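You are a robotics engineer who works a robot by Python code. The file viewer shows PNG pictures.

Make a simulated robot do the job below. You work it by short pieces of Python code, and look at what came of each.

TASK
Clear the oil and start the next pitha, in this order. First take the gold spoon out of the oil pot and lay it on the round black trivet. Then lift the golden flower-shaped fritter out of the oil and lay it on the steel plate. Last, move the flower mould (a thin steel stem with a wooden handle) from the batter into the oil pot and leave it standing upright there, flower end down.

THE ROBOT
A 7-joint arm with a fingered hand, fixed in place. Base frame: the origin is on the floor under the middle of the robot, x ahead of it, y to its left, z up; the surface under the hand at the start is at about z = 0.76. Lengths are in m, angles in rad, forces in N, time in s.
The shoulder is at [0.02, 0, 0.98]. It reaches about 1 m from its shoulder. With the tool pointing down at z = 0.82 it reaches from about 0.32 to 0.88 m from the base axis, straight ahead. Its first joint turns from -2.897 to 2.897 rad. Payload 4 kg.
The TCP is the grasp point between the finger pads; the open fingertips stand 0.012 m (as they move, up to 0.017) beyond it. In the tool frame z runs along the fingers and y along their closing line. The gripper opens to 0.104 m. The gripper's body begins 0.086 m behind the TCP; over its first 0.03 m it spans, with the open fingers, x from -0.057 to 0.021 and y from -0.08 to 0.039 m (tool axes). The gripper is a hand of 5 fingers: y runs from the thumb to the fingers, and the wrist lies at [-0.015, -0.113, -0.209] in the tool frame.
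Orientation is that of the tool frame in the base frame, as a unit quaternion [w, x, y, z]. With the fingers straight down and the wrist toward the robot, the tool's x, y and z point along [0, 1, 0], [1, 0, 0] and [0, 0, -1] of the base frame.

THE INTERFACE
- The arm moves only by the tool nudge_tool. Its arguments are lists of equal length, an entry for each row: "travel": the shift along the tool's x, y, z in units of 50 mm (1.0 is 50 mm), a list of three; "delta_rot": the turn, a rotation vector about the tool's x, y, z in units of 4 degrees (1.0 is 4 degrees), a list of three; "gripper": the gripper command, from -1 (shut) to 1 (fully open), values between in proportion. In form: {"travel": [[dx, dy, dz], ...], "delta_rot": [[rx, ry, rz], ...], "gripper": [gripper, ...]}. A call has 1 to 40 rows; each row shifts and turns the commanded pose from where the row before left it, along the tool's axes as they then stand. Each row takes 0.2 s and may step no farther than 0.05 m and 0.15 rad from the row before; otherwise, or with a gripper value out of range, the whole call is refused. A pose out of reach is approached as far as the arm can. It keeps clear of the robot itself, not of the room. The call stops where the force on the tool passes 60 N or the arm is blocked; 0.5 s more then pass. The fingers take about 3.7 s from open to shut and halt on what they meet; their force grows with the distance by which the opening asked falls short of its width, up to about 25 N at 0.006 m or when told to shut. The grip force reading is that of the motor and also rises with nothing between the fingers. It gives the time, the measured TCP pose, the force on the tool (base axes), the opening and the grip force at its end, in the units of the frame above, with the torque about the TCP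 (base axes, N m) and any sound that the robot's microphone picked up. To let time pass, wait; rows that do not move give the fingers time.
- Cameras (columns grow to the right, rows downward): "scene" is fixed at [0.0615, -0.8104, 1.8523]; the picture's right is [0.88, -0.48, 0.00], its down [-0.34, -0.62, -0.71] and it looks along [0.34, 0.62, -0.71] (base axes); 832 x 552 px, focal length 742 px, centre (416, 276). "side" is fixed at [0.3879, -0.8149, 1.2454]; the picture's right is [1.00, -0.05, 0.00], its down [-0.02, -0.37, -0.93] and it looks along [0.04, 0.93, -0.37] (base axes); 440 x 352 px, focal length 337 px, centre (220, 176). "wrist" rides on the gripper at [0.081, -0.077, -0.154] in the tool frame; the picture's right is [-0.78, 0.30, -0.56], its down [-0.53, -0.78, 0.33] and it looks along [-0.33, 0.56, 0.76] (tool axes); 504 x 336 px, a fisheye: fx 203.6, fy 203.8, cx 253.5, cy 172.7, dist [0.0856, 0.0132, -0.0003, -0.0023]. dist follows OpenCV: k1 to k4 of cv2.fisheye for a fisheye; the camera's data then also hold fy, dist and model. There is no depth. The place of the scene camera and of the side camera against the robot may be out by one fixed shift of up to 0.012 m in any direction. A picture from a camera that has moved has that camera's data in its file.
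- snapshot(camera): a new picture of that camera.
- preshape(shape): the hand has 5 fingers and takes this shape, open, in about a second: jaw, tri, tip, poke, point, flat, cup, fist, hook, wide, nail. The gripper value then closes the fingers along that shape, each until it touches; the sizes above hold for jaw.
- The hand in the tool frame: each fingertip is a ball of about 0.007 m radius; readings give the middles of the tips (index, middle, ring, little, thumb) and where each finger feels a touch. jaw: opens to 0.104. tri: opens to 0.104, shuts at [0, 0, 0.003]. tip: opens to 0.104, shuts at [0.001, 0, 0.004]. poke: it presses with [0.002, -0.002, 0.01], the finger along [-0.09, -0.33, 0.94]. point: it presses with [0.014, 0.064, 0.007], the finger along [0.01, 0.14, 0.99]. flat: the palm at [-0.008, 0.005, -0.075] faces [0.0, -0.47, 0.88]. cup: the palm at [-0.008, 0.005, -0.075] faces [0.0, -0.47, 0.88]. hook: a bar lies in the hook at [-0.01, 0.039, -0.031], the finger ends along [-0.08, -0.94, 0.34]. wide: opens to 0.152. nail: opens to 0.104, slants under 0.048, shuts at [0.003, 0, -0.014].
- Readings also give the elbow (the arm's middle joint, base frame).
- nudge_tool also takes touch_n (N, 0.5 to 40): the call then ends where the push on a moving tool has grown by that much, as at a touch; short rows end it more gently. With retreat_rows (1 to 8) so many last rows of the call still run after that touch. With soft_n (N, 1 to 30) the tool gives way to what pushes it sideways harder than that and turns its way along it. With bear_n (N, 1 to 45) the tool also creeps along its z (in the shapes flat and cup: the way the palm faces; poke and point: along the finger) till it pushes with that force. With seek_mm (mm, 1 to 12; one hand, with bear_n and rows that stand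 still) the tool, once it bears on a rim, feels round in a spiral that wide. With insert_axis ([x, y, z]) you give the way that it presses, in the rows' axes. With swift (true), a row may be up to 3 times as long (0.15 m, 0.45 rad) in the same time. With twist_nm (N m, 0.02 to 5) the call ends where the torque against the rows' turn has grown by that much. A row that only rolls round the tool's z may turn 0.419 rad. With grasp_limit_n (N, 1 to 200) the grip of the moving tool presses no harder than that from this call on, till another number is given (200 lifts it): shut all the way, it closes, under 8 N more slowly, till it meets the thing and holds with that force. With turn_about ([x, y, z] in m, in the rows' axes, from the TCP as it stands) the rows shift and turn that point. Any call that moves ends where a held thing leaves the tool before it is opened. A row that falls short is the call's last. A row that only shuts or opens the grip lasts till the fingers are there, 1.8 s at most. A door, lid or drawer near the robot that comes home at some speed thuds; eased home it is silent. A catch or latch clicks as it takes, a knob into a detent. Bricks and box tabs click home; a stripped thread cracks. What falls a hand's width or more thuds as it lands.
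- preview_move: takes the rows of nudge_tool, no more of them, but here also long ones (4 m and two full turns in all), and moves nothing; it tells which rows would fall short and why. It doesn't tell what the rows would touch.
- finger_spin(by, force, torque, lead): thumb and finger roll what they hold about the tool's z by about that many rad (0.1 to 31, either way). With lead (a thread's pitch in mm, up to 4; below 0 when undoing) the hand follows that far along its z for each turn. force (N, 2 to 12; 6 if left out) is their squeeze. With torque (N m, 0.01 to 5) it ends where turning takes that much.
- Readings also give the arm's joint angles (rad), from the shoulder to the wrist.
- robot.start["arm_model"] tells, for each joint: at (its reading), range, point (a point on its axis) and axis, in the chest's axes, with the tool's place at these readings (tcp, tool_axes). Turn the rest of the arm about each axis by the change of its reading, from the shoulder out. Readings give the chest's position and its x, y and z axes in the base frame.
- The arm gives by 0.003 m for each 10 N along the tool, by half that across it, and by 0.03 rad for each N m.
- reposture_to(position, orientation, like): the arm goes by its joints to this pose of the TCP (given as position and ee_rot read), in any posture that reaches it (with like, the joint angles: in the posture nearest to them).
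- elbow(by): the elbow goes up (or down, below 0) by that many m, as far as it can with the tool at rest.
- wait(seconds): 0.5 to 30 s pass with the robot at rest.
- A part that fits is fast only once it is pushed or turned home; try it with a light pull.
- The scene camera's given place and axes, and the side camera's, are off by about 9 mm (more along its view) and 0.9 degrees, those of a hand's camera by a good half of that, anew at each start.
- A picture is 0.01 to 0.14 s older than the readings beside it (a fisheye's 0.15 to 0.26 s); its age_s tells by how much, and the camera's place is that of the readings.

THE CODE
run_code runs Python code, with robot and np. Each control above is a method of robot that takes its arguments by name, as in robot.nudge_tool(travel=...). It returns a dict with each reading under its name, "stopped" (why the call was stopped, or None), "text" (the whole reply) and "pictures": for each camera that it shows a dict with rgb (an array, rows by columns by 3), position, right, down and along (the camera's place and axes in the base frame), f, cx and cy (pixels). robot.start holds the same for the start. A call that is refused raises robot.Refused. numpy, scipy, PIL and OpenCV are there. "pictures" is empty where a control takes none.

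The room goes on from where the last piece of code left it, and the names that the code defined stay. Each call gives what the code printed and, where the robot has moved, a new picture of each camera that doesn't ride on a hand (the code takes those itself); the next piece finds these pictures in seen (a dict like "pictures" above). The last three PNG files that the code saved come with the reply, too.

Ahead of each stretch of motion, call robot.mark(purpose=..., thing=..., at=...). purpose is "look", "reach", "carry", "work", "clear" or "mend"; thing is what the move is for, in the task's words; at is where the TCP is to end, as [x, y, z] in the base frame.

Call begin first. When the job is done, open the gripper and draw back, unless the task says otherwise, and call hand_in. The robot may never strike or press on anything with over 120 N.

Request:
begin()

```text
The code runs in /workdir/runs/start0.
time: 0.0
position: [0.3539, 0.3095, 1.2106]
ee_rot: [0.0, 0.707, 0.707, -0.001]
ft_force: [-0.8, 0.3, -0.2]
torque: [0.02, 0.03, 0.01]
finger_gap: 0.1034
gripper_force: 0.0
shape: jaw
fingertips: [[0.0064, 0.0573, 0.0032], [-0.0108, 0.0592, 0.0038], [-0.0282, 0.0587, -0.0009], [-0.0432, 0.0569, -0.0192], [-0.0001, -0.0592, 0.0022]]
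joint angles: [0.693, -0.225, 1.354, 1.431, -0.195, 1.258, 0.726]
elbow: [-0.0443, 0.0543, 1.3484]
chest position: [-0.0002, -0.0001, 0.9798]
chest axes: [[1.0, 0.0, 0.0], [0.0, 1.0, 0.0], [0.0, 0.0, 1.0]]
at 0 s; pictures: scene, side
```

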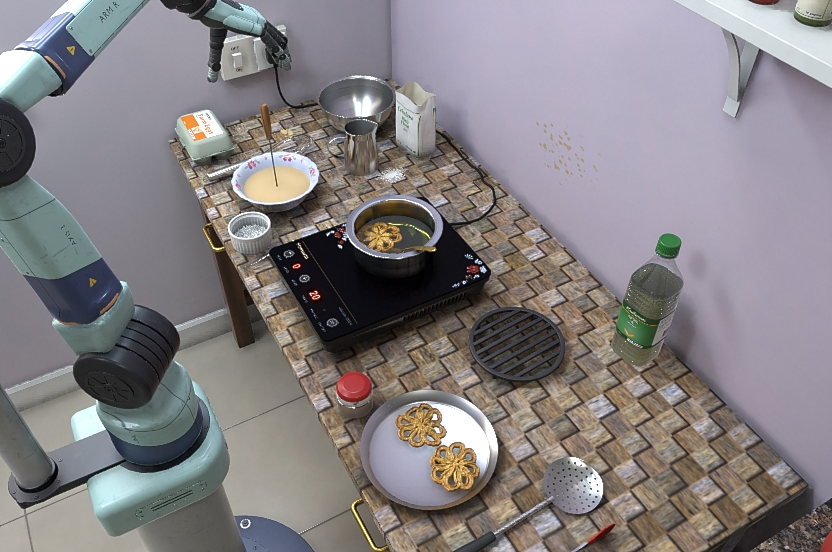

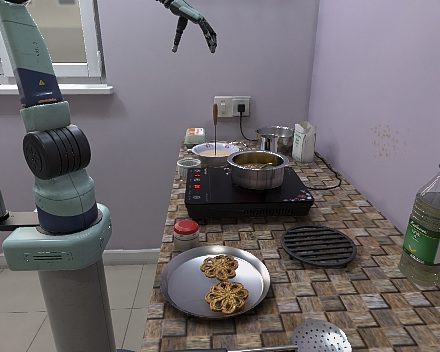

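```python
import numpy as np, cv2
from PIL import Image
print(robot.start.keys())
print(robot.start['arm_model'])
for k,p in robot.start['pictures'].items():
    print(k,{a:(b if a!='rgb' else b.shape) for a,b in p.items()})
S0=robot.start['pictures']
def crop(p,box,s,name):
    im=Image.fromarray(p['rgb'] if isinstance(p,dict) else p).crop(box)
    im=im.resize((im.width*s,im.height*s),Image.BICUBIC); im.save(name)
w=robot.snapshot(camera='wrist')
print(w.keys())
W0=w['pictures']['wrist']
print({a:(b if a!='rgb' else b.shape) for a,b in W0.items()})
crop(W0,(0,0,504,336),2,'w.png')
crop(S0['scene'],(330,180,470,300),7,'a.png')
crop(S0['side'],(170,90,330,230),6,'b.png')
```

```text
dict_keys(['stopped', 'text', 'time', 'position', 'ee_rot', 'ft_force', 'torque', 'finger_gap', 'gripper_force', 'shape', 'fingertips', 'joint angles', 'elbow', 'chest position', 'chest axes', 'pictures', 'arm_model'])
{'at': [0.69272, -0.22462, 1.3542, 1.43134, -0.1953, 1.25821, 0.72588], 'range': [[-2.86234, 2.86234], [-1.46608, 2.05949], [-2.56563, 2.56563], [0.03491, 2.6529], [-2.86234, 2.86234], [-2.00713, 2.00713], [-3.00197, 3.00197]], 'point': [[0.02, 0.0, -0.19], [0.02, 0.0, 0.0], [0.0005, 0.0162, 0.1111], [-0.0451, 0.054, 0.3705], [0.0465, 0.1308, 0.3927], [0.2412, 0.294, 0.44], [0.2833, 0.294, 0.3841]], 'axis': [[0.0, 0.0, -1.0], [0.6386, 0.7695, 0.0], [-0.1714, 0.1422, 0.9749], [-0.5954, 0.7734, -0.2175], [0.7535, 0.6315, 0.183], [-0.53, 0.7481, -0.3994], [0.6019, 0.0001, -0.7985]], 'slides': [False, False, False, False, False, False, False], 'tcp': [0.3547, 0.3091, 0.2308], 'tool_axes': [[0.0, 1.0, 0.0002], [1.0, 0.0, 0.0002], [0.0002, 0.0002, -1.0]]}
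scene {'position': array([ 0.0615, -0.8104,  1.8523]), 'right': array([ 0.8763, -0.4818,  0.    ]), 'down': array([-0.3413, -0.6208, -0.7058]), 'along': array([ 0.3401,  0.6185, -0.7084]), 'f': 741.6, 'cx': 416.0, 'cy': 276.0, 'age_s': 0.047, 'rgb': (552, 832, 3)}
wrist {'position': array([0.2781, 0.3906, 1.3648]), 'right': array([ 0.2961, -0.7758,  0.5571]), 'down': array([-0.777 , -0.5349, -0.3319]), 'along': array([ 0.5555, -0.3346, -0.7612]), 'f': 203.6, 'cx': 253.5, 'cy': 172.7, 'fy': 203.8, 'dist': array([ 0.0856,  0.0132, -0.0003, -0.0023]), 'model': 'fisheye', 'age_s': 0.215, 'rgb': (336, 504, 3)}
side {'position': array([ 0.3879, -0.8149,  1.2454]), 'right': array([ 0.9988, -0.0483,  0.    ]), 'down': array([-0.0178, -0.3673, -0.93  ]), 'along': array([ 0.0449,  0.9289, -0.3677]), 'f': 336.8, 'cx': 220.0, 'cy': 176.0, 'age_s': 0.046, 'rgb': (352, 440, 3)}
dict_keys(['stopped', 'text', 'taken', 'pictures'])
{'position': array([0.2781, 0.3906, 1.3648]), 'right': array([ 0.2961, -0.7758,  0.5571]), 'down': array([-0.777 , -0.5349, -0.3319]), 'along': array([ 0.5555, -0.3346, -0.7612]), 'f': 203.6, 'cx': 253.5, 'cy': 172.7, 'fy': 203.8, 'dist': array([ 0.0856,  0.0132, -0.0003, -0.0023]), 'model': 'fisheye', 'age_s': 0.215, 'rgb': (336, 504, 3)}
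at 0 s; pictures: w.png, a.png, b.png
```

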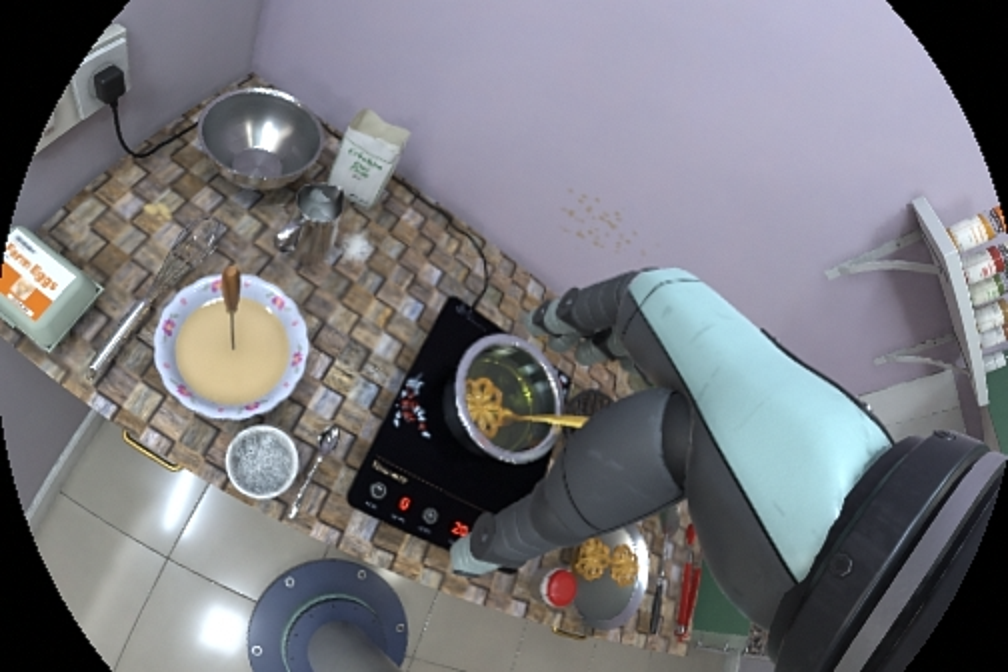

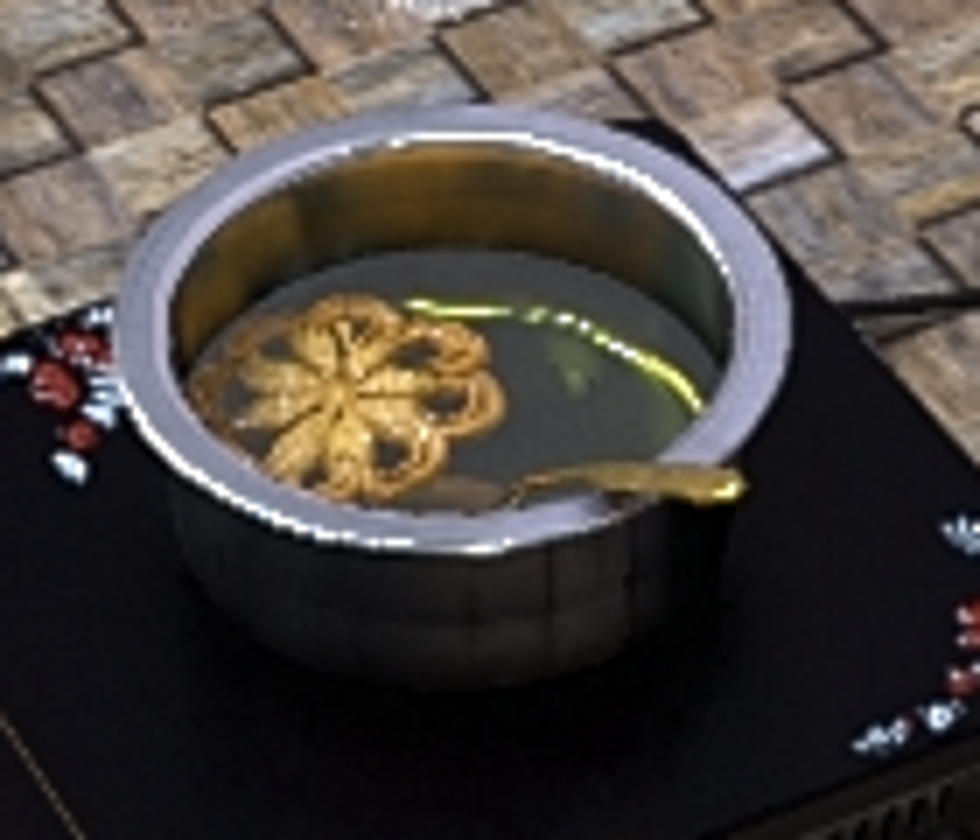

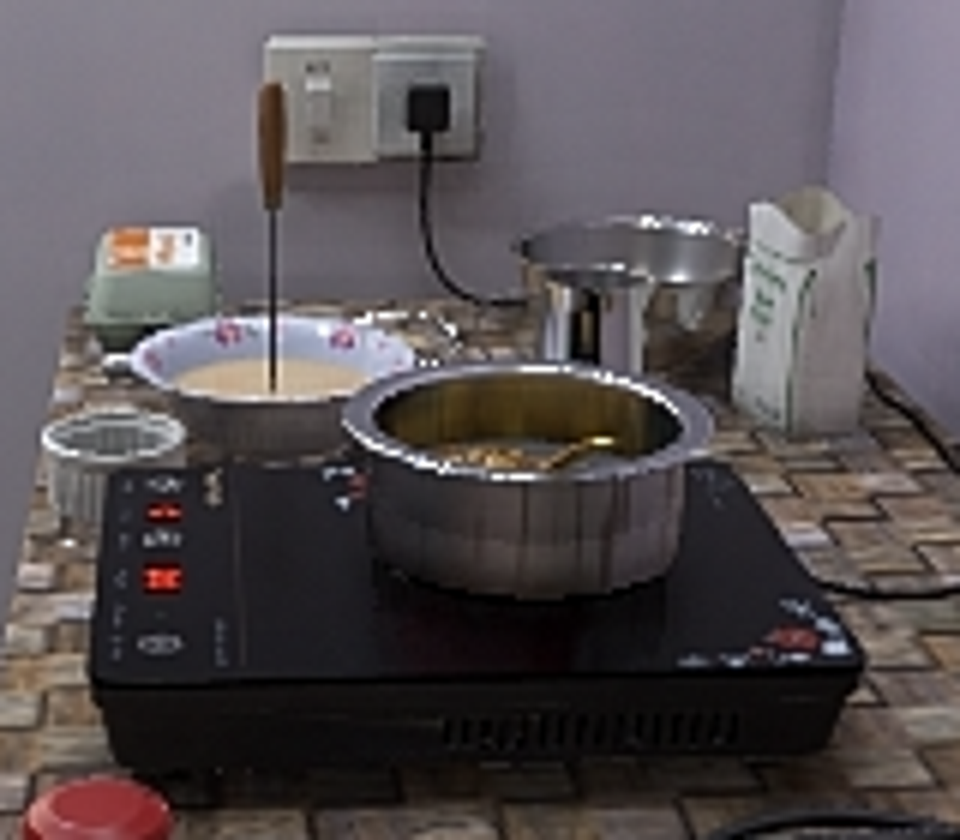

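```python
from scipy.spatial.transform import Rotation as Rot
from scipy.optimize import least_squares
def camR(p):
    R=np.array([p['right'],p['down'],p['along']],float).T
    U,_,Vt=np.linalg.svd(R); return U@Vt
def ray(p,u,v):
    if p.get('model')=='fisheye':
        K=np.array([[p['f'],0,p['cx']],[0,p['fy'],p['cy']],[0,0,1.]])
        x=(u-p['cx'])/p['f']; y=(v-p['cy'])/p['fy']
        td=np.hypot(x,y); k=p['dist']; t=td
        for _ in range(30):
            t-= (t*(1+k[0]*t**2+k[1]*t**4+k[2]*t**6+k[3]*t**8)-td)/(1+3*k[0]*t**2+5*k[1]*t**4+7*k[2]*t**6+9*k[3]*t**8)
        d=np.array([x/td*np.sin(t),y/td*np.sin(t),np.cos(t)])
    else:
        d=np.array([(u-p['cx'])/p['f'],(v-p['cy'])/p['f'],1.]); d/=np.linalg.norm(d)
    return np.array(p['position'],float),camR(p)@d
def proj(p,X):
    X=np.atleast_2d(np.array(X,float)); c=(X-p['position'])@camR(p)
    if p.get('model')=='fisheye':
        r=np.hypot(c[:,0],c[:,1])+1e-12; t=np.arctan2(r,c[:,2]); k=p['dist']
        td=t*(1+k[0]*t**2+k[1]*t**4+k[2]*t**6+k[3]*t**8)
        return np.c_[p['cx']+p['f']*td*c[:,0]/r,p['cy']+p['fy']*td*c[:,1]/r]
    return np.c_[p['cx']+p['f']*c[:,0]/c[:,2],p['cy']+p['f']*c[:,1]/c[:,2]]
def onz(p,u,v,z):
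    o,d=ray(p,u,v); return o+d*(z-o[2])/d[2]
def tri(*obs):
    A=np.zeros((3,3)); b=np.zeros(3); rs=[ray(*o) for o in obs]
    for o,d in rs:
        M=np.eye(3)-np.outer(d,d); A+=M; b+=M@o
    X=np.linalg.solve(A,b)
    return X.round(4),[round(float(np.linalg.norm(np.cross(X-o,d))),4) for o,d in rs]
from PIL import ImageDraw
def gcrop(p,box,s,name,step=10,pts=None,lines=None):
    # pixel centre convention: pixel index u is shown at (u-box0+0.5)*s
    im=Image.fromarray(p['rgb']).crop(box)
    im=im.resize((im.width*s,im.height*s),Image.BICUBIC); d=ImageDraw.Draw(im)
    for u in range(int(np.ceil(box[0]/step))*step,box[2],step):
        x=(u-box[0]+.5)*s; d.line([x,0,x,8],fill=(255,255,0)); d.text((x+2,8),str(u),fill=(255,255,0))
        for v in range(int(np.ceil(box[1]/step))*step,box[3],step):
            y=(v-box[1]+.5)*s; d.ellipse([x-1,y-1,x+1,y+1],fill=(0,255,255))
    for v in range(int(np.ceil(box[1]/step))*step,box[3],step):
        y=(v-box[1]+.5)*s; d.line([0,y,8,y],fill=(255,255,0)); d.text((10,y-5),str(v),fill=(255,255,0))
    if pts is not None:
        for u,v in proj(p,pts):
            x=(u-box[0]+.5)*s;y=(v-box[1]+.5)*s; d.ellipse([x-2,y-2,x+2,y+2],fill=(255,0,0))
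    if lines is not None:
        for L in lines:
            q=proj(p,L); d.line([((u-box[0]+.5)*s,(v-box[1]+.5)*s) for u,v in q],fill=(0,255,0))
    im.save(name)
gcrop(W0,(215,155,315,245),10,'w.png')
gcrop(S0['scene'],(340,190,450,290),9,'a.png')
gcrop(S0['side'],(220,140,300,200),12,'b.png')
```

```text
at 0 s; pictures: w.png, a.png, b.png
```

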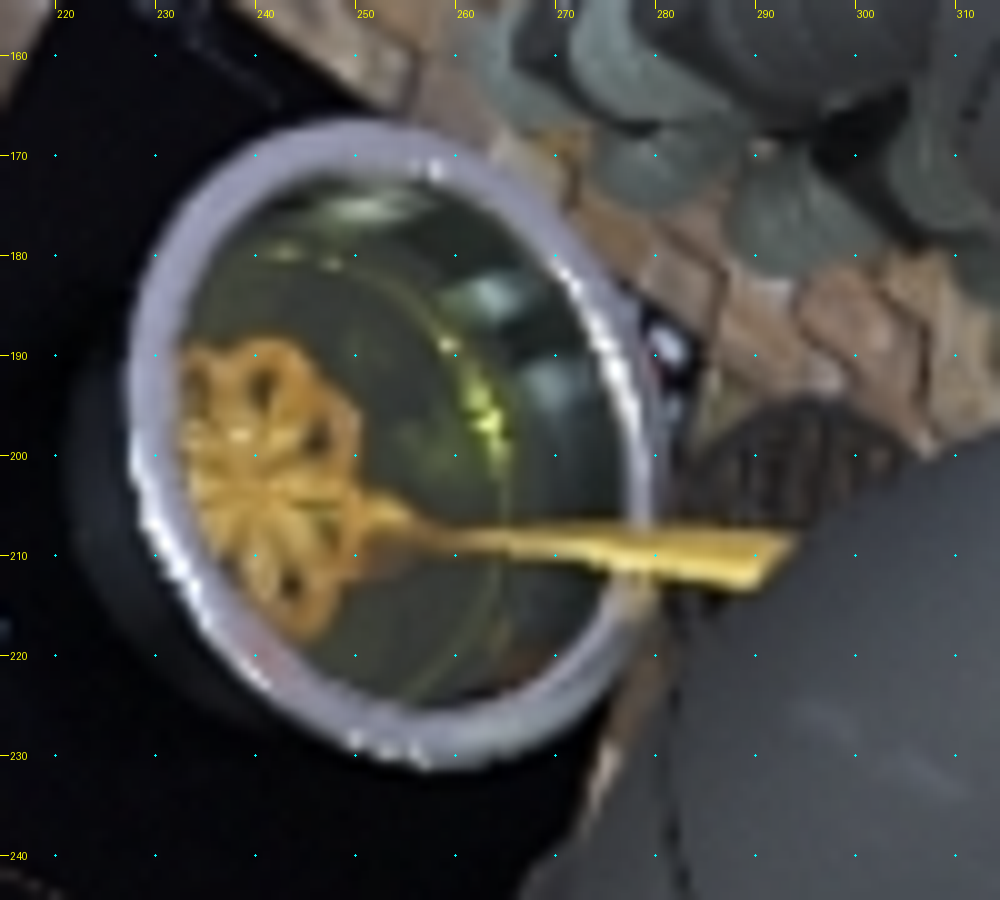

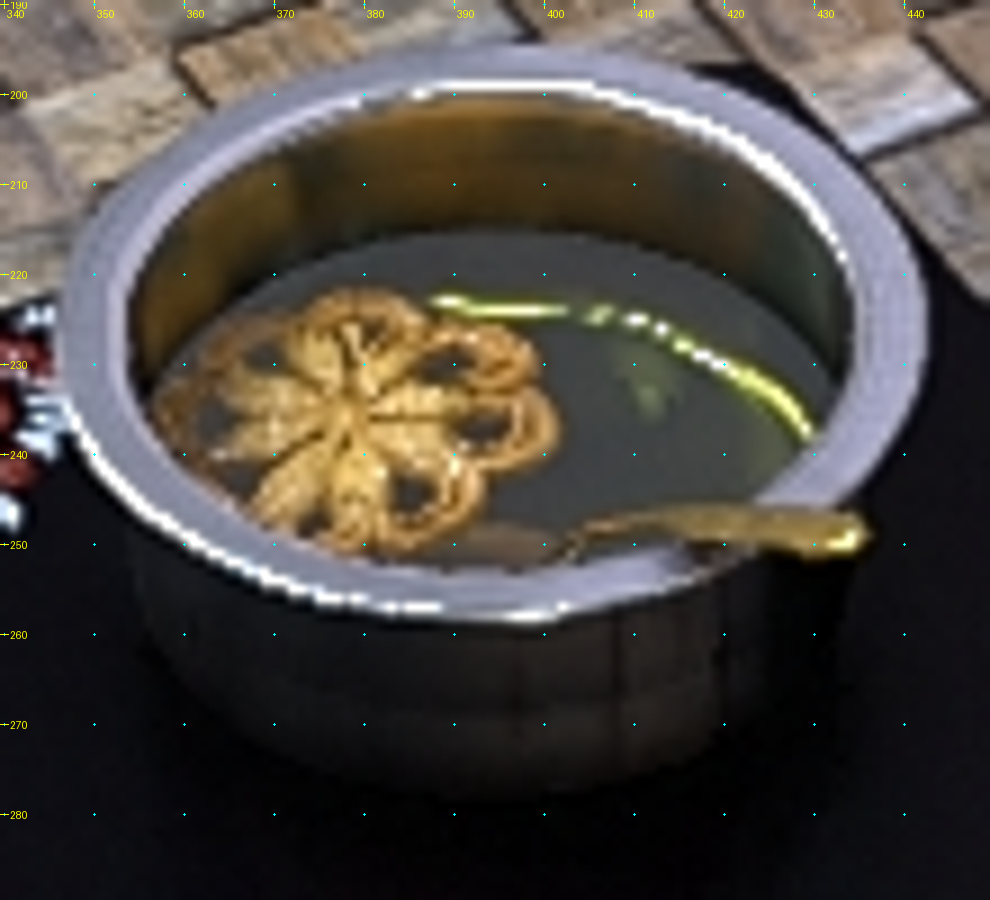

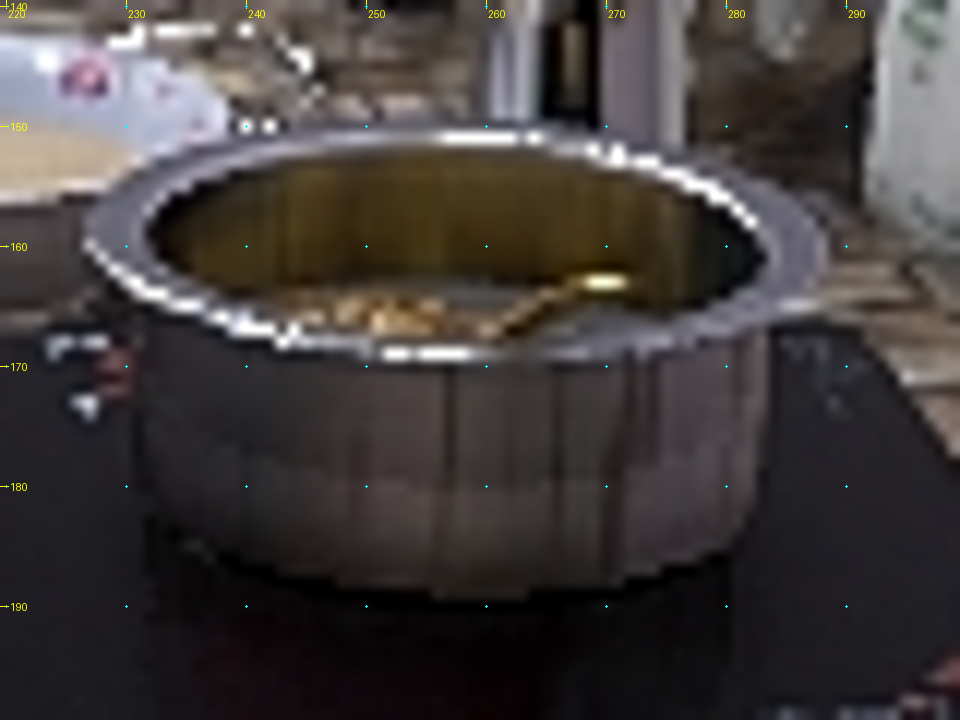

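```python
gcrop(W0,(60,110,260,290),5,'w.png')
gcrop(S0['scene'],(195,15,335,215),5,'a.png')
gcrop(S0['side'],(160,20,250,190),6,'b.png')
```

```text
at 0 s; pictures: w.png, a.png, b.png
```

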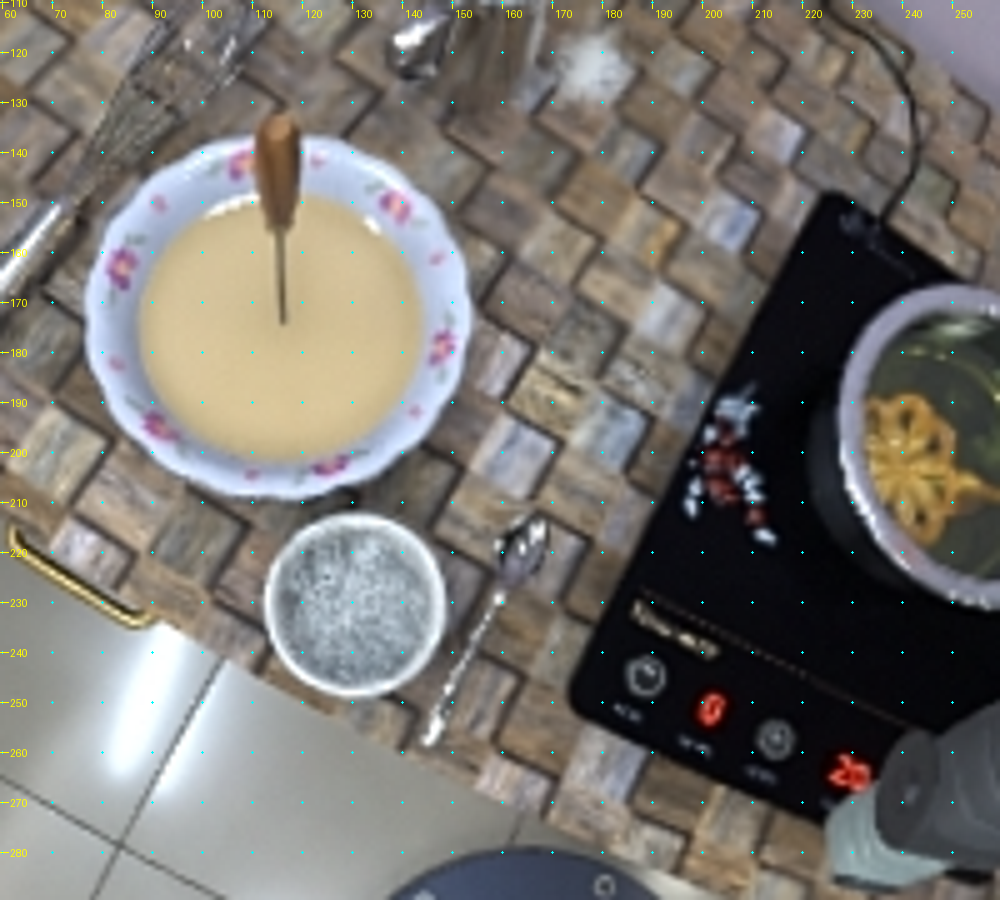

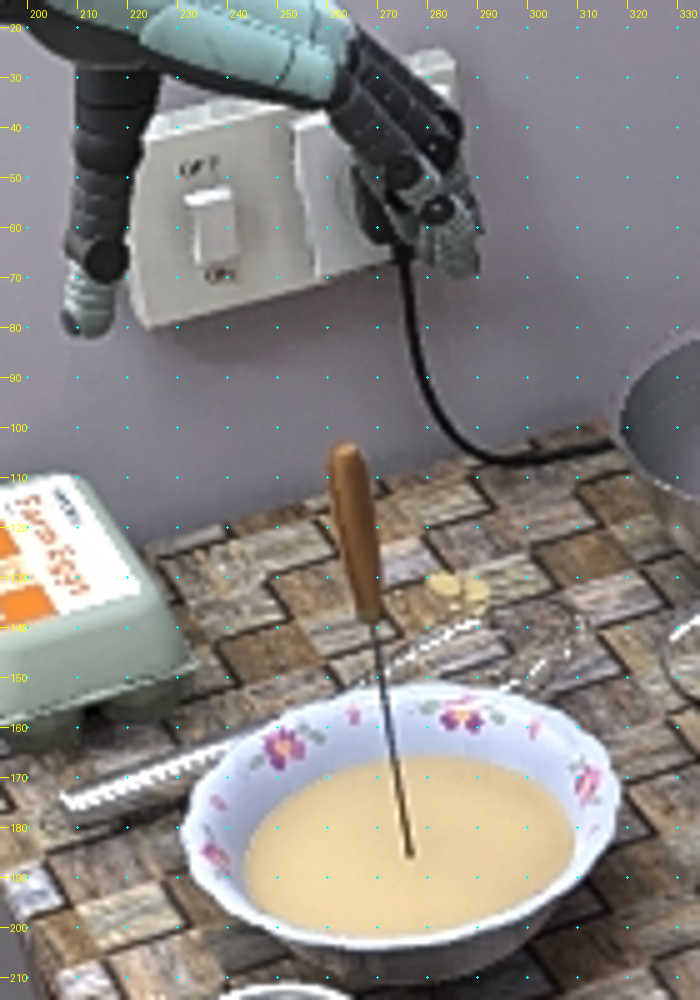

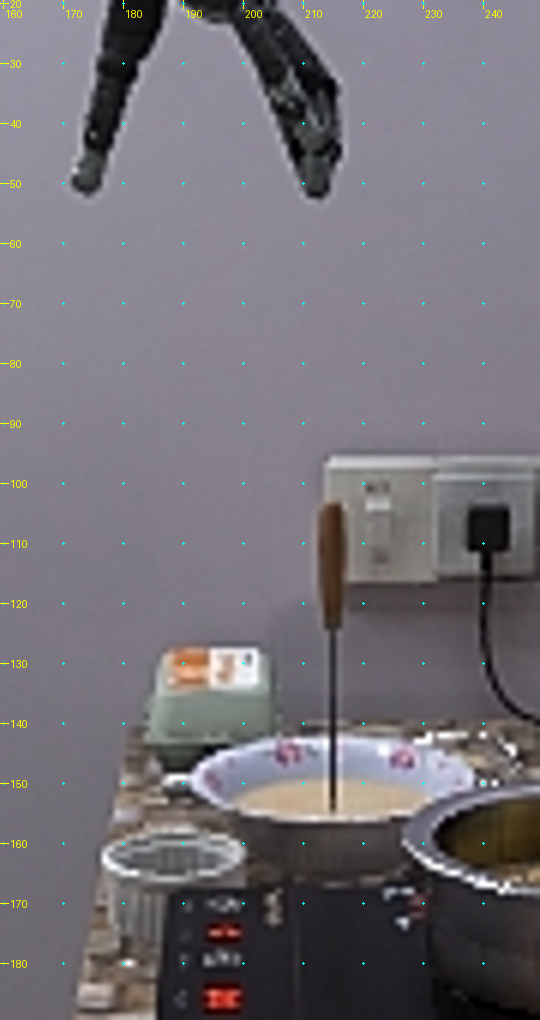

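```python
gcrop(W0,(210,145,360,325),5,'w2.png')
gcrop(S0['scene'],(260,220,580,520),3,'a2.png',step=20)
gcrop(S0['side'],(150,160,370,330),5,'b2.png')
```

```text
at 0 s; pictures: w2.png, a2.png, b2.png
```

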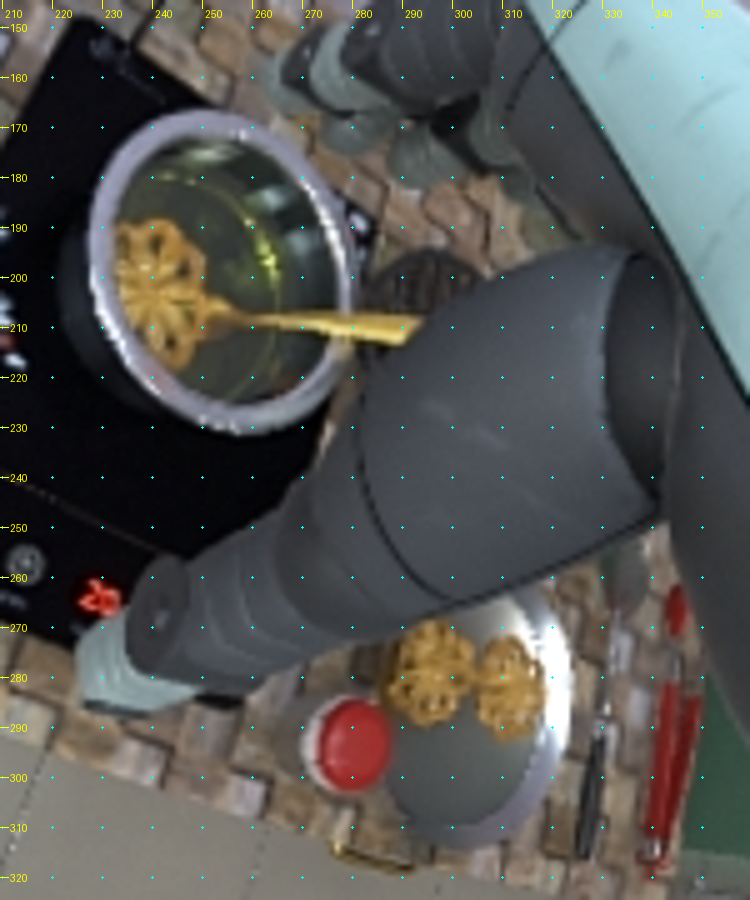

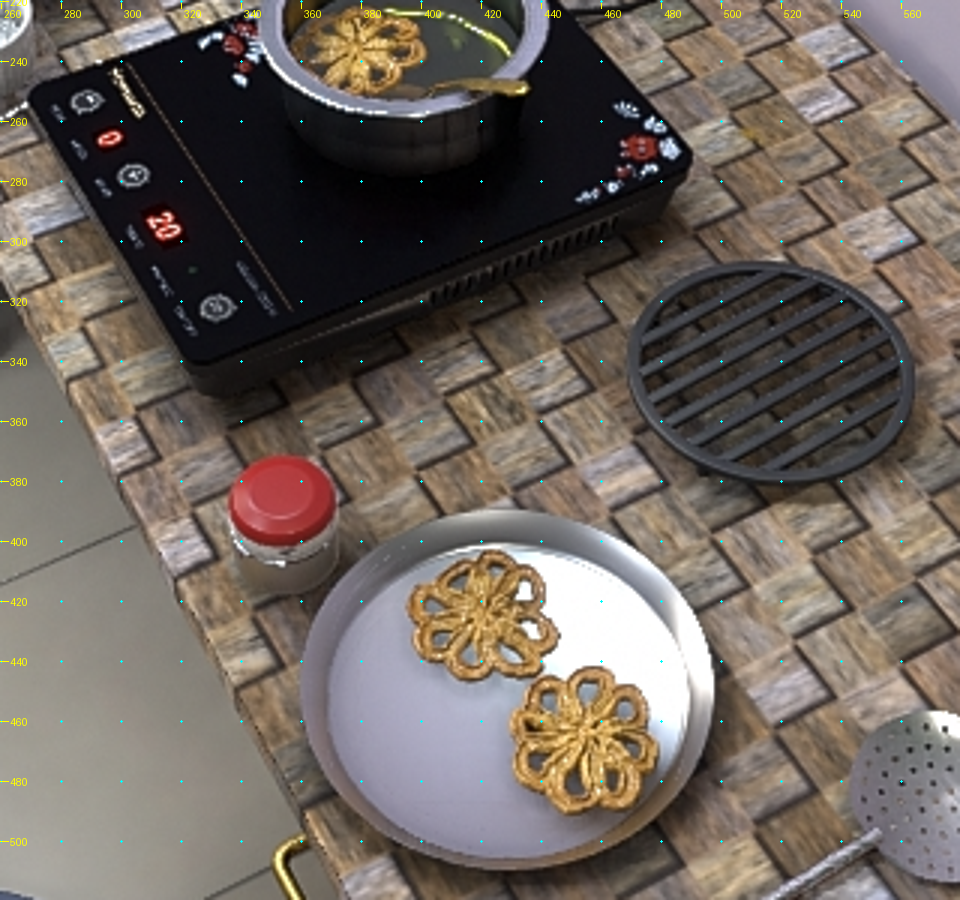

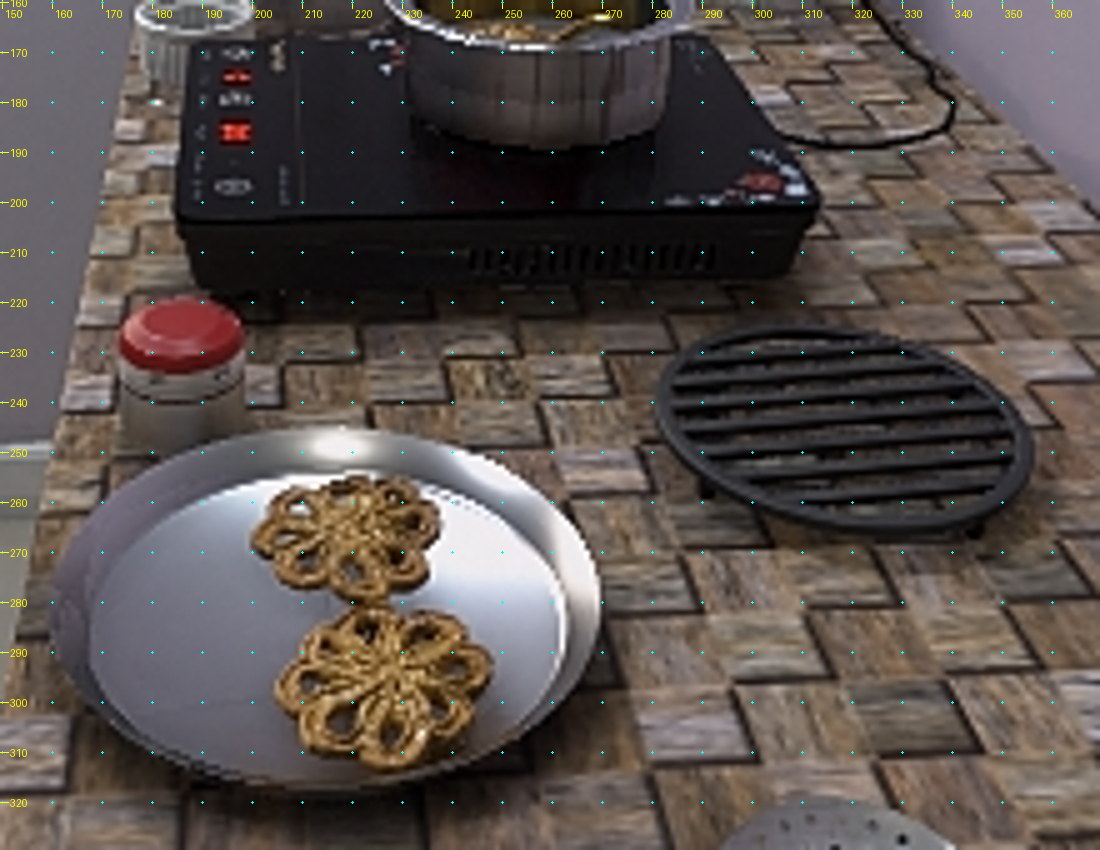

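```python
def qR(q): return Rot.from_quat([q[1],q[2],q[3],q[0]]).as_matrix()
st=robot.start
def tips_world(r):
    return np.array(r['position'])+np.array(r['fingertips'])@qR(r['ee_rot']).T
VIEWS={'sc':('scene',S0['scene']),'sd':('side',S0['side']),'w0':('wrist',W0)}
CAMS=['scene','side','wrist']
CORR={c:np.zeros(6) for c in CAMS}
def fix(p,cam,corr=None):
    c=(corr or CORR)[cam]; R=camR(p); q=dict(p)
    q['position']=np.array(p['position'])+R@c[:3]
    R2=R@Rot.from_rotvec(c[3:]).as_matrix()
    q['right'],q['down'],q['along']=R2.T
    return q
PTS={
'stem':{'w0':(116,174.3),'sc':(276.6,186),'sd':(215,154.5)},
'hbot':{'w0':(115.3,154.3),'sc':(268.8,138),'sd':(215,124)},
'htop':{'w0':(115,135),'sc':(263.6,104.5),'sd':(215,103.3)},
'd0':{'w0':(201.7,251.3),'sc':(296.2,265.5),'sd':(197,174.7)},
'd20':{'w0':(229.5,264.2),'sc':(314.3,294.3),'sd':(196.6,185.9)},
'b1':{'w0':(188.6,244.7),'sc':(288.3,253.3),'sd':(197,170)},
'b2':{'w0':(214.6,257.4),'sc':(304,278.2),'sd':(196.6,179.3)},
'b3':{'sc':(331.8,322),'sd':(196.2,196.8)},
'rf':{'sc':(473.3,269),'sd':(302,195.8)},
'leaf':{'w0':(212.5,217),'sc':(340,246.3),'sd':(226.6,173.2)},
'lid':{'w0':(281.5,293.3),'sc':(353.7,383.7),'sd':(186,224.6)},
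'f1':{'w0':(296,279),'sc':(420.8,424.3),'sd':(219.7,265)},
'f2':{'w0':(311.5,282),'sc':(454.5,464.5),'sd':(226.7,294)},
'fl1':{'w0':(83.6,163),'sc':(251,164),'sd':(207.5,145)},
'fl2':{'w0':(107.8,142),'sc':(287,158),'sd':(226.5,146)},
'fl3':{'w0':(138.5,150.7),'sc':(312,171)},
'fl4':{'w0':(91,194.5),'sc':(237.7,185.7),'sd':(194.5,149.3)},
'frit':{'w0':(239.7,203),'sc':(378.3,235.7)},
'spend':{'sc':(435,249),'sd':(270,163)},
}
KNOWN=[('sc',(212,77.3),tips_world(st)[4]),('sd',(173.8,49.5),tips_world(st)[4])]
CIRC={'rim':{
 'w0':[(227.3,192),(250,166.3),(257,231.7),(280.3,203),(232,175),(240,168.8),(233,215),(243,226),(270,227),(266,172.7)],
 'sc':[(345.6,226),(442.6,225),(393,194.3),(394,258.7),(360,203.5),(430,204),(362,251.5),(437,240.5)],
 'sd':[(226.3,159),(288.5,160),(258,149.8),(258,169.6)]},
 'rimin':{'w0':[(232.3,194),(250,171.8),(257,225.5),(277,203)],'sc':[(353.8,226),(434.3,226),(394,199.8),(394,253)],'sd':[(232.3,159.5),(283,160.5)]},
 'triv':{'sc':[(468.8,343),(564.3,345),(513,306.6),(520,380.7)],'sd':[(280.4,241),(356.2,250),(308,224.7),(328,266.3)]},
 'plate':{'sc':[(360,448),(497.3,447),(428,389),(430,509.3)],'sd':[(159.5,283),(269.6,280),(217,245),(214,317.3)],'w0':[(323.7,283),(303,314)]}}
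HOB=['d0','d20','b1','b2','b3','rf','leaf']
def circ(c,n=90):
    a=np.linspace(0,2*np.pi,n+1); return np.c_[c[0]+c[3]*np.cos(a),c[1]+c[3]*np.sin(a),np.full(n+1,c[2])]
def segd(P,q):
    a=P[:-1];b=P[1:];d=b-a;t=np.clip(((q-a)*d).sum(1)/(d*d).sum(1),0,1)
    e=q-(a+d*t[:,None]); n=np.linalg.norm(e,axis=1); i=n.argmin()
    return n[i]*np.sign(d[i,0]*e[i,1]-d[i,1]*e[i,0])
C0={'rim':[.53,0,.9,.09],'rimin':[.53,0,.9,.075],'triv':[.65,-.2,.78,.08],'plate':[.4,-.3,.78,.11]}
def BA(verbose=True):
    global CORR,P3,C3
    names=list(PTS); cn=list(CIRC)
    x0=[np.zeros(18)]+[tri(*[(VIEWS[v][1],*uv) for v,uv in PTS[n].items()])[0] for n in names]+[C0[c] for c in cn]
    x0=np.concatenate(x0)
    def un(x):
        corr={c:x[6*i:6*i+6] for i,c in enumerate(CAMS)}
        P={n:x[18+3*i:21+3*i] for i,n in enumerate(names)}; o=18+3*len(names)
        C={n:x[o+4*i:o+4*i+4] for i,n in enumerate(cn)}
        return corr,P,C
    def res(x):
        corr,P,C=un(x); V={v:fix(p,c,corr) for v,(c,p) in VIEWS.items()}; r=[]
        for c in CAMS:
            s=(.003,.005) if c=='wrist' else (.009,.010)
            r+=list(corr[c][:3]/s[0])+list(corr[c][3:]/s[1])
        for n in names:
            for v,uv in PTS[n].items(): r+=list((proj(V[v],P[n])[0]-uv)/.6)
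        for v,uv,X in KNOWN: r+=list((proj(V[v],X)[0]-uv)/1.0)
        for n in cn:
            for v,l in CIRC[n].items():
                Q=proj(V[v],circ(C[n],180)); r+=[segd(Q,np.array(q))/.6 for q in l]
        z=np.array([P[n][2] for n in HOB if n in P]); r+=list((z-z.mean())/.0005)
        r.append((C['rim'][2]-C['rimin'][2])/.002); r+=list((C['rim'][:2]-C['rimin'][:2])/.0005)
        return np.array(r)
    s=least_squares(res,x0,loss='soft_l1',x_scale=0.01)
    CORR,P3,C3=un(s.x)
    if verbose:
        print('rms',np.sqrt((s.fun**2).mean()),'max',abs(s.fun).max())
        for c in CAMS: print(c,CORR[c].round(4))
        for n in names: print(n,P3[n].round(4))
        for n in cn: print(n,C3[n].round(4))
np.set_printoptions(suppress=True,precision=4,linewidth=150)
BA()
```

```text
rms 0.4071704892573224 max 1.8307830838235382
scene [-0.0008  0.0083 -0.0006  0.0007  0.0031 -0.0013]
side [-0.0051  0.004  -0.0004 -0.0112  0.0024 -0.0004]
wrist [-0.0012  0.0015  0.0022 -0.0011 -0.001  -0.009 ]
stem [0.4286 0.5075 0.7957]
hbot [0.429  0.508  0.9252]
htop [0.4298 0.5088 1.0073]
d0 [0.3588 0.2121 0.8276]
d20 [0.3589 0.1223 0.8276]
b1 [0.3585 0.2523 0.8276]
b2 [0.3586 0.1718 0.8277]
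b3 [0.3593 0.0434 0.8276]
rf [0.6596 0.0365 0.8276]
leaf [0.4579 0.2223 0.8275]
lid [ 0.3362 -0.0977  0.8217]
f1 [ 0.4129 -0.1956  0.7729]
f2 [ 0.4234 -0.2891  0.7729]
fl1 [0.4002 0.5886 0.8142]
fl2 [0.4835 0.5759 0.8112]
fl3 [0.5123 0.494  0.8163]
fl4 [0.3459 0.5246 0.8155]
frit [0.5232 0.1769 0.8633]
spend [0.5625 0.0241 0.934 ]
rim [0.5461 0.1518 0.9011 0.0942]
rimin [0.5461 0.1516 0.9006 0.0779]
triv [ 0.6582 -0.1238  0.7745  0.0898]
plate [ 0.4011 -0.2435  0.783   0.1135]
at 0 s; pictures: none, as the robot has not moved
```

```python
V={v:fix(p,c) for v,(c,p) in VIEWS.items()}
wl=np.array([(249,207.5),(254,208),(258,208.3),(262,208.5),(270,209),(278,209.6),(285,210.1),(292,210.6),(300,211.2)])
def match(pa,uv,pb,L):
    best=None
    for i in range(len(L)-1):
        for t in np.linspace(0,1,20):
            q=L[i]*(1-t)+L[i+1]*t; X,e=tri((pa,*uv),(pb,*q))
            if best is None or e[0]<best[1]: best=(X,e[0],q)
    return best
for uv in [(392,250.5),(397,251),(402,251),(405,248.3),(410,247.3),(416,247.5),(422,248),(428,248.6),(433,249),(436,249)]:
    X,e,q=match(V['sc'],uv,V['w0'],wl); print(uv,X,e,q,proj(V['sd'],X))
# oil level
for z in [.85,.855,.86,.865]:
    X=onz(V['sc'],395,215,z); print(z,np.linalg.norm(X[:2]-C3['rim'][:2]))
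for uv in [(401.8,236.5),(378,221.3),(357,235),(398,227),(392,247),(363,227)]:
    X=onz(V['sc'],*uv,.861); print(X,np.linalg.norm(X[:2]-P3['frit'][:2]))
for uv in [(429.3,464),(479,468),(456,441.5),(452,490)]:
    X=onz(V['sc'],*uv,.769); print(X,np.linalg.norm(X[:2]-P3['f2'][:2]))
gcrop(V['sd'],(190,245,260,320),12,'b.png')
gcrop(V['sc'],(385,395,490,500),9,'a.png')
gcrop(V['sc'],(350,210,442,262),12,'c.png',lines=[circ([.5461,.1517,.858,.077])])
```

```text
(392, 250.5) [0.5328 0.137  0.8516] 0.0 [249.2632 207.5263] [[252.9751 175.5293]]
(397, 251) [0.5368 0.1233 0.8598] 0.0 [254.6316 208.0474] [[255.0278 174.7006]]
(402, 251) [0.5408 0.1099 0.8689] 0.0 [260.1053 208.4053] [[257.1417 173.5288]]
(405, 248.3) [0.5419 0.0995 0.8841] 0.0 [265.7895 208.7368] [[258.2748 170.0314]]
(410, 247.3) [0.5452 0.0855 0.8966] 0.0001 [272.1053 209.1579] [[260.3558 167.7257]]
(416, 247.5) [0.5498 0.0708 0.9059] 0.0001 [278.  209.6] [[262.9542 166.472 ]]
(422, 248) [0.5543 0.0558 0.915 ] 0.0 [283.8947 210.0211] [[265.6257 165.2785]]
(428, 248.6) [0.5587 0.0414 0.9232] 0.0 [289.4211 210.4158] [[268.3017 164.2745]]
(433, 249) [0.5622 0.0293 0.9306] 0.0001 [294.1053 210.7579] [[270.5626 163.2267]]
(436, 249) [0.5641 0.022  0.9357] 0.0001 [297.0526 210.9789] [[271.8958 162.3563]]
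0.85 0.08978115677675931
0.855 0.08389769202102088
0.86 0.07801453663710387
0.865 0.07213176632328462
[0.5642 0.1547 0.861 ] 0.046553286448957794
[0.5435 0.2184 0.861 ] 0.04620791739100857
[0.4882 0.2013 0.861 ] 0.04274338943447715
[0.5709 0.1835 0.861 ] 0.048120273455415336
[0.533  0.1369 0.861 ] 0.04113818931856025
[0.5092 0.2172 0.861 ] 0.042754581470563956
[ 0.389 -0.267  0.769] 0.040824622984281106
[ 0.4565 -0.3125  0.769 ] 0.04054192205514584
[ 0.4494 -0.2516  0.769 ] 0.04567472108982223
[ 0.3977 -0.3251  0.769 ] 0.044222495128598036
at 0 s; pictures: b.png, a.png, c.png
```

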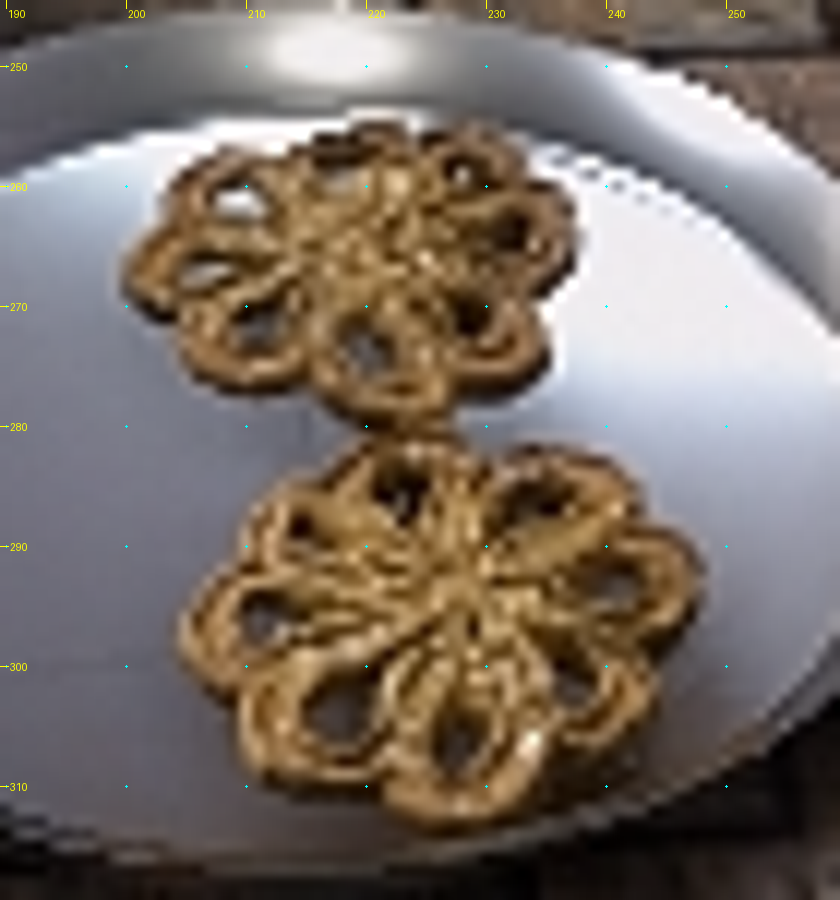

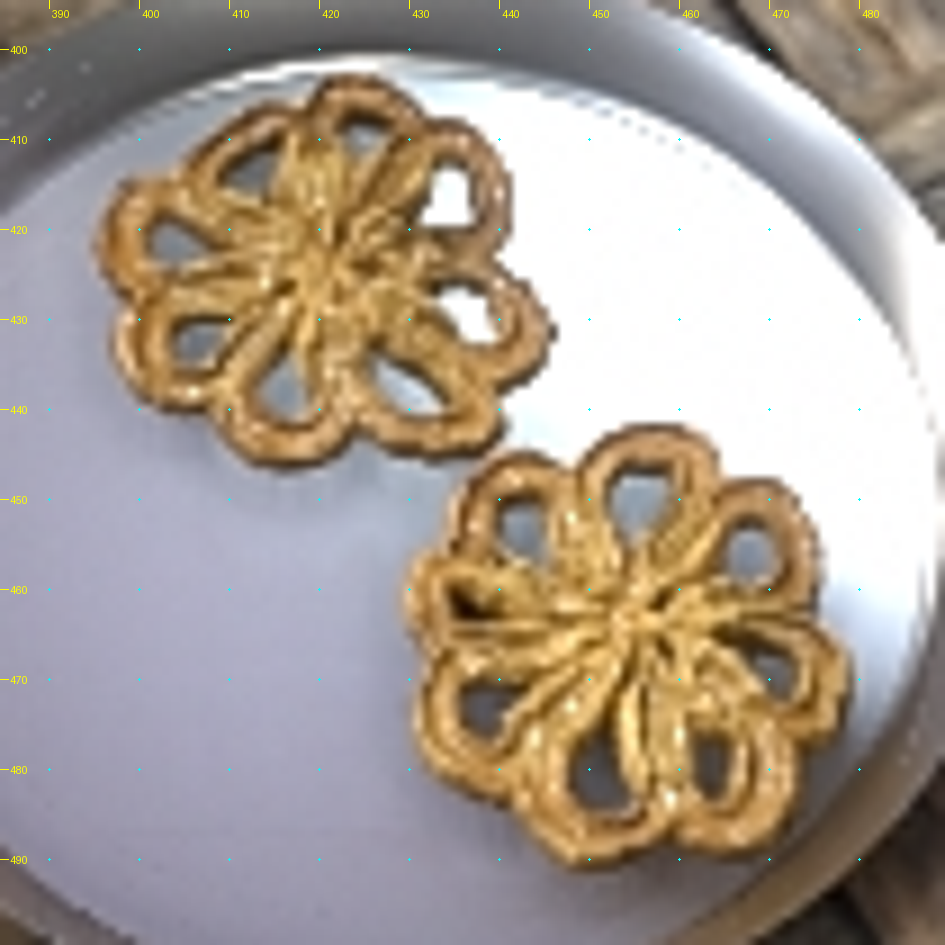

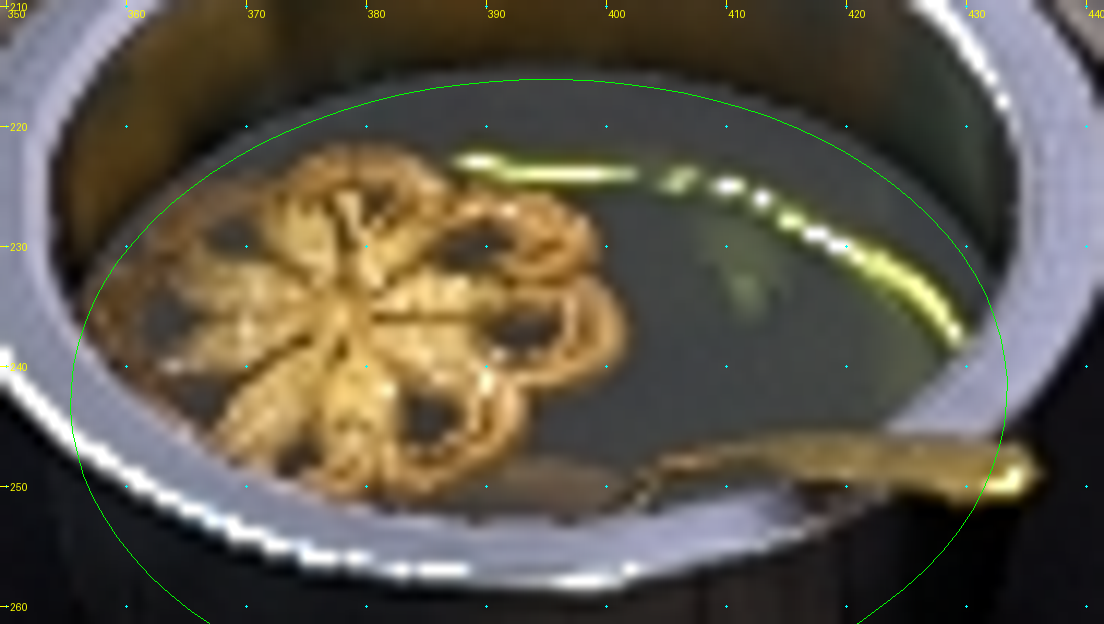

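```python
from scipy.spatial.transform import Slerp
LAST=dict(robot.start)
def pose(): return np.array(LAST['position'],float),qR(LAST['ee_rot'])
R0=np.array([[0,1,0],[1,0,0],[0,0,-1.]]).T
def ori(yaw=0,ty=0,tx=0):
    # yaw about base z, then tilt about tool y, then tool x (degrees)
    return Rot.from_euler('z',yaw,degrees=True).as_matrix()@R0@Rot.from_euler('y',ty,degrees=True).as_matrix()@Rot.from_euler('x',tx,degrees=True).as_matrix()
def rows(P,Rs,G,start=None):
    p,R=start or pose(); T=[];D=[]
    for q,Q in zip(P,Rs):
        T.append((R.T@(q-p)/.05).tolist()); D.append((Rot.from_matrix(R.T@Q).as_rotvec()/np.radians(4)).tolist()); p,R=q,Q
    return dict(travel=T,delta_rot=D,gripper=[float(np.clip(g,-1,1)) for g in G])
def path(wps,v=.18,w=.55,blend=.03,nmin=3,start=None):
    # wps: list of (pos,R,grip); rounded corners, eased timing
    p,R=start or pose(); W=[(p,R,GR[0])]+[(np.array(a,float),b,c) for a,b,c in wps]
    d=[max(np.linalg.norm(W[i+1][0]-W[i][0]),Rot.from_matrix(W[i][1].T@W[i+1][1]).magnitude()*v/w,1e-4) for i in range(len(W)-1)]
    s=np.r_[0,np.cumsum(d)]; L=s[-1]; sl=Slerp(s,Rot.from_matrix([x[1] for x in W]))
    n=max(nmin,int(np.ceil(L/(v*.2)))+2)
    vel=np.ones(n); k=min(3,n//2)
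    for i in range(k): vel[i]=vel[-1-i]=(i+1)/(k+1)
    while L*vel.max()/vel.sum()>v*.2*1.001:
        vel=np.insert(vel,len(vel)//2,1.)
    ss=np.cumsum(vel)/vel.sum()*L; PP=np.array([x[0] for x in W]); P=[];Rs=[];G=[]
    for t in ss:
        t=min(t,L); h=min(blend,t,L-t); tt=np.clip(np.linspace(t-h,t+h,11),0,L)
        P.append(np.array([np.interp(tt,s,PP[:,j]).mean() for j in range(3)])); Rs.append(sl(tt).mean().as_matrix()); G.append(np.interp(t,s,[x[2] for x in W]))
    return P,Rs,G
GR=[1.0]
def gap(g): return g/.104*2-1
def show(r):
    print({k:(np.round(r[k],4).tolist() if not isinstance(r[k],str) and r[k] is not None else r[k]) for k in ['stopped','time','position','ee_rot','ft_force','torque','finger_gap','gripper_force'] if k in r})
def do(rw,**kw):
    global LAST
    r=robot.nudge_tool(**rw,**kw); LAST=r; GR[0]=rw['gripper'][-1]; print(r['text']); return r
def go(wps,v=.18,w=.55,blend=.03,**kw):
    return do(rows(*path(wps,v,w,blend)),**kw)
Rsp=ori(16,-30); print(Rsp)
Gsp=np.array([.5582,.043,.9222])
pre=Gsp-.06*Rsp[:,2]
rw=rows(*path([(pre-.06*Rsp[:,2],Rsp,gap(.05)),(pre,Rsp,gap(.05))]))
print(pre,len(rw['gripper'])); print(robot.preview_move(**rw))
```

```text
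[[-0.2387  0.9613  0.1378]
 [ 0.8325  0.2756 -0.4806]
 [-0.5     0.     -0.866 ]]
[0.5499 0.0718 0.9742] 14
{'stopped': None, 'text': 'every row is in reach\nfingertips at the last pose, as now bent (base frame): [[0.606, 0.091, 0.969], [0.611, 0.077, 0.977], [0.614, 0.064, 0.989], [0.613, 0.06, 1.013], [0.495, 0.054, 0.973]]', 'every row is in reach': '', 'fingertips at the last pose, as now bent (base frame)': [[0.606, 0.091, 0.969], [0.611, 0.077, 0.977], [0.614, 0.064, 0.989], [0.613, 0.06, 1.013], [0.495, 0.054, 0.973]], 'pictures': {}}
at 0 s; pictures: scene, side
```

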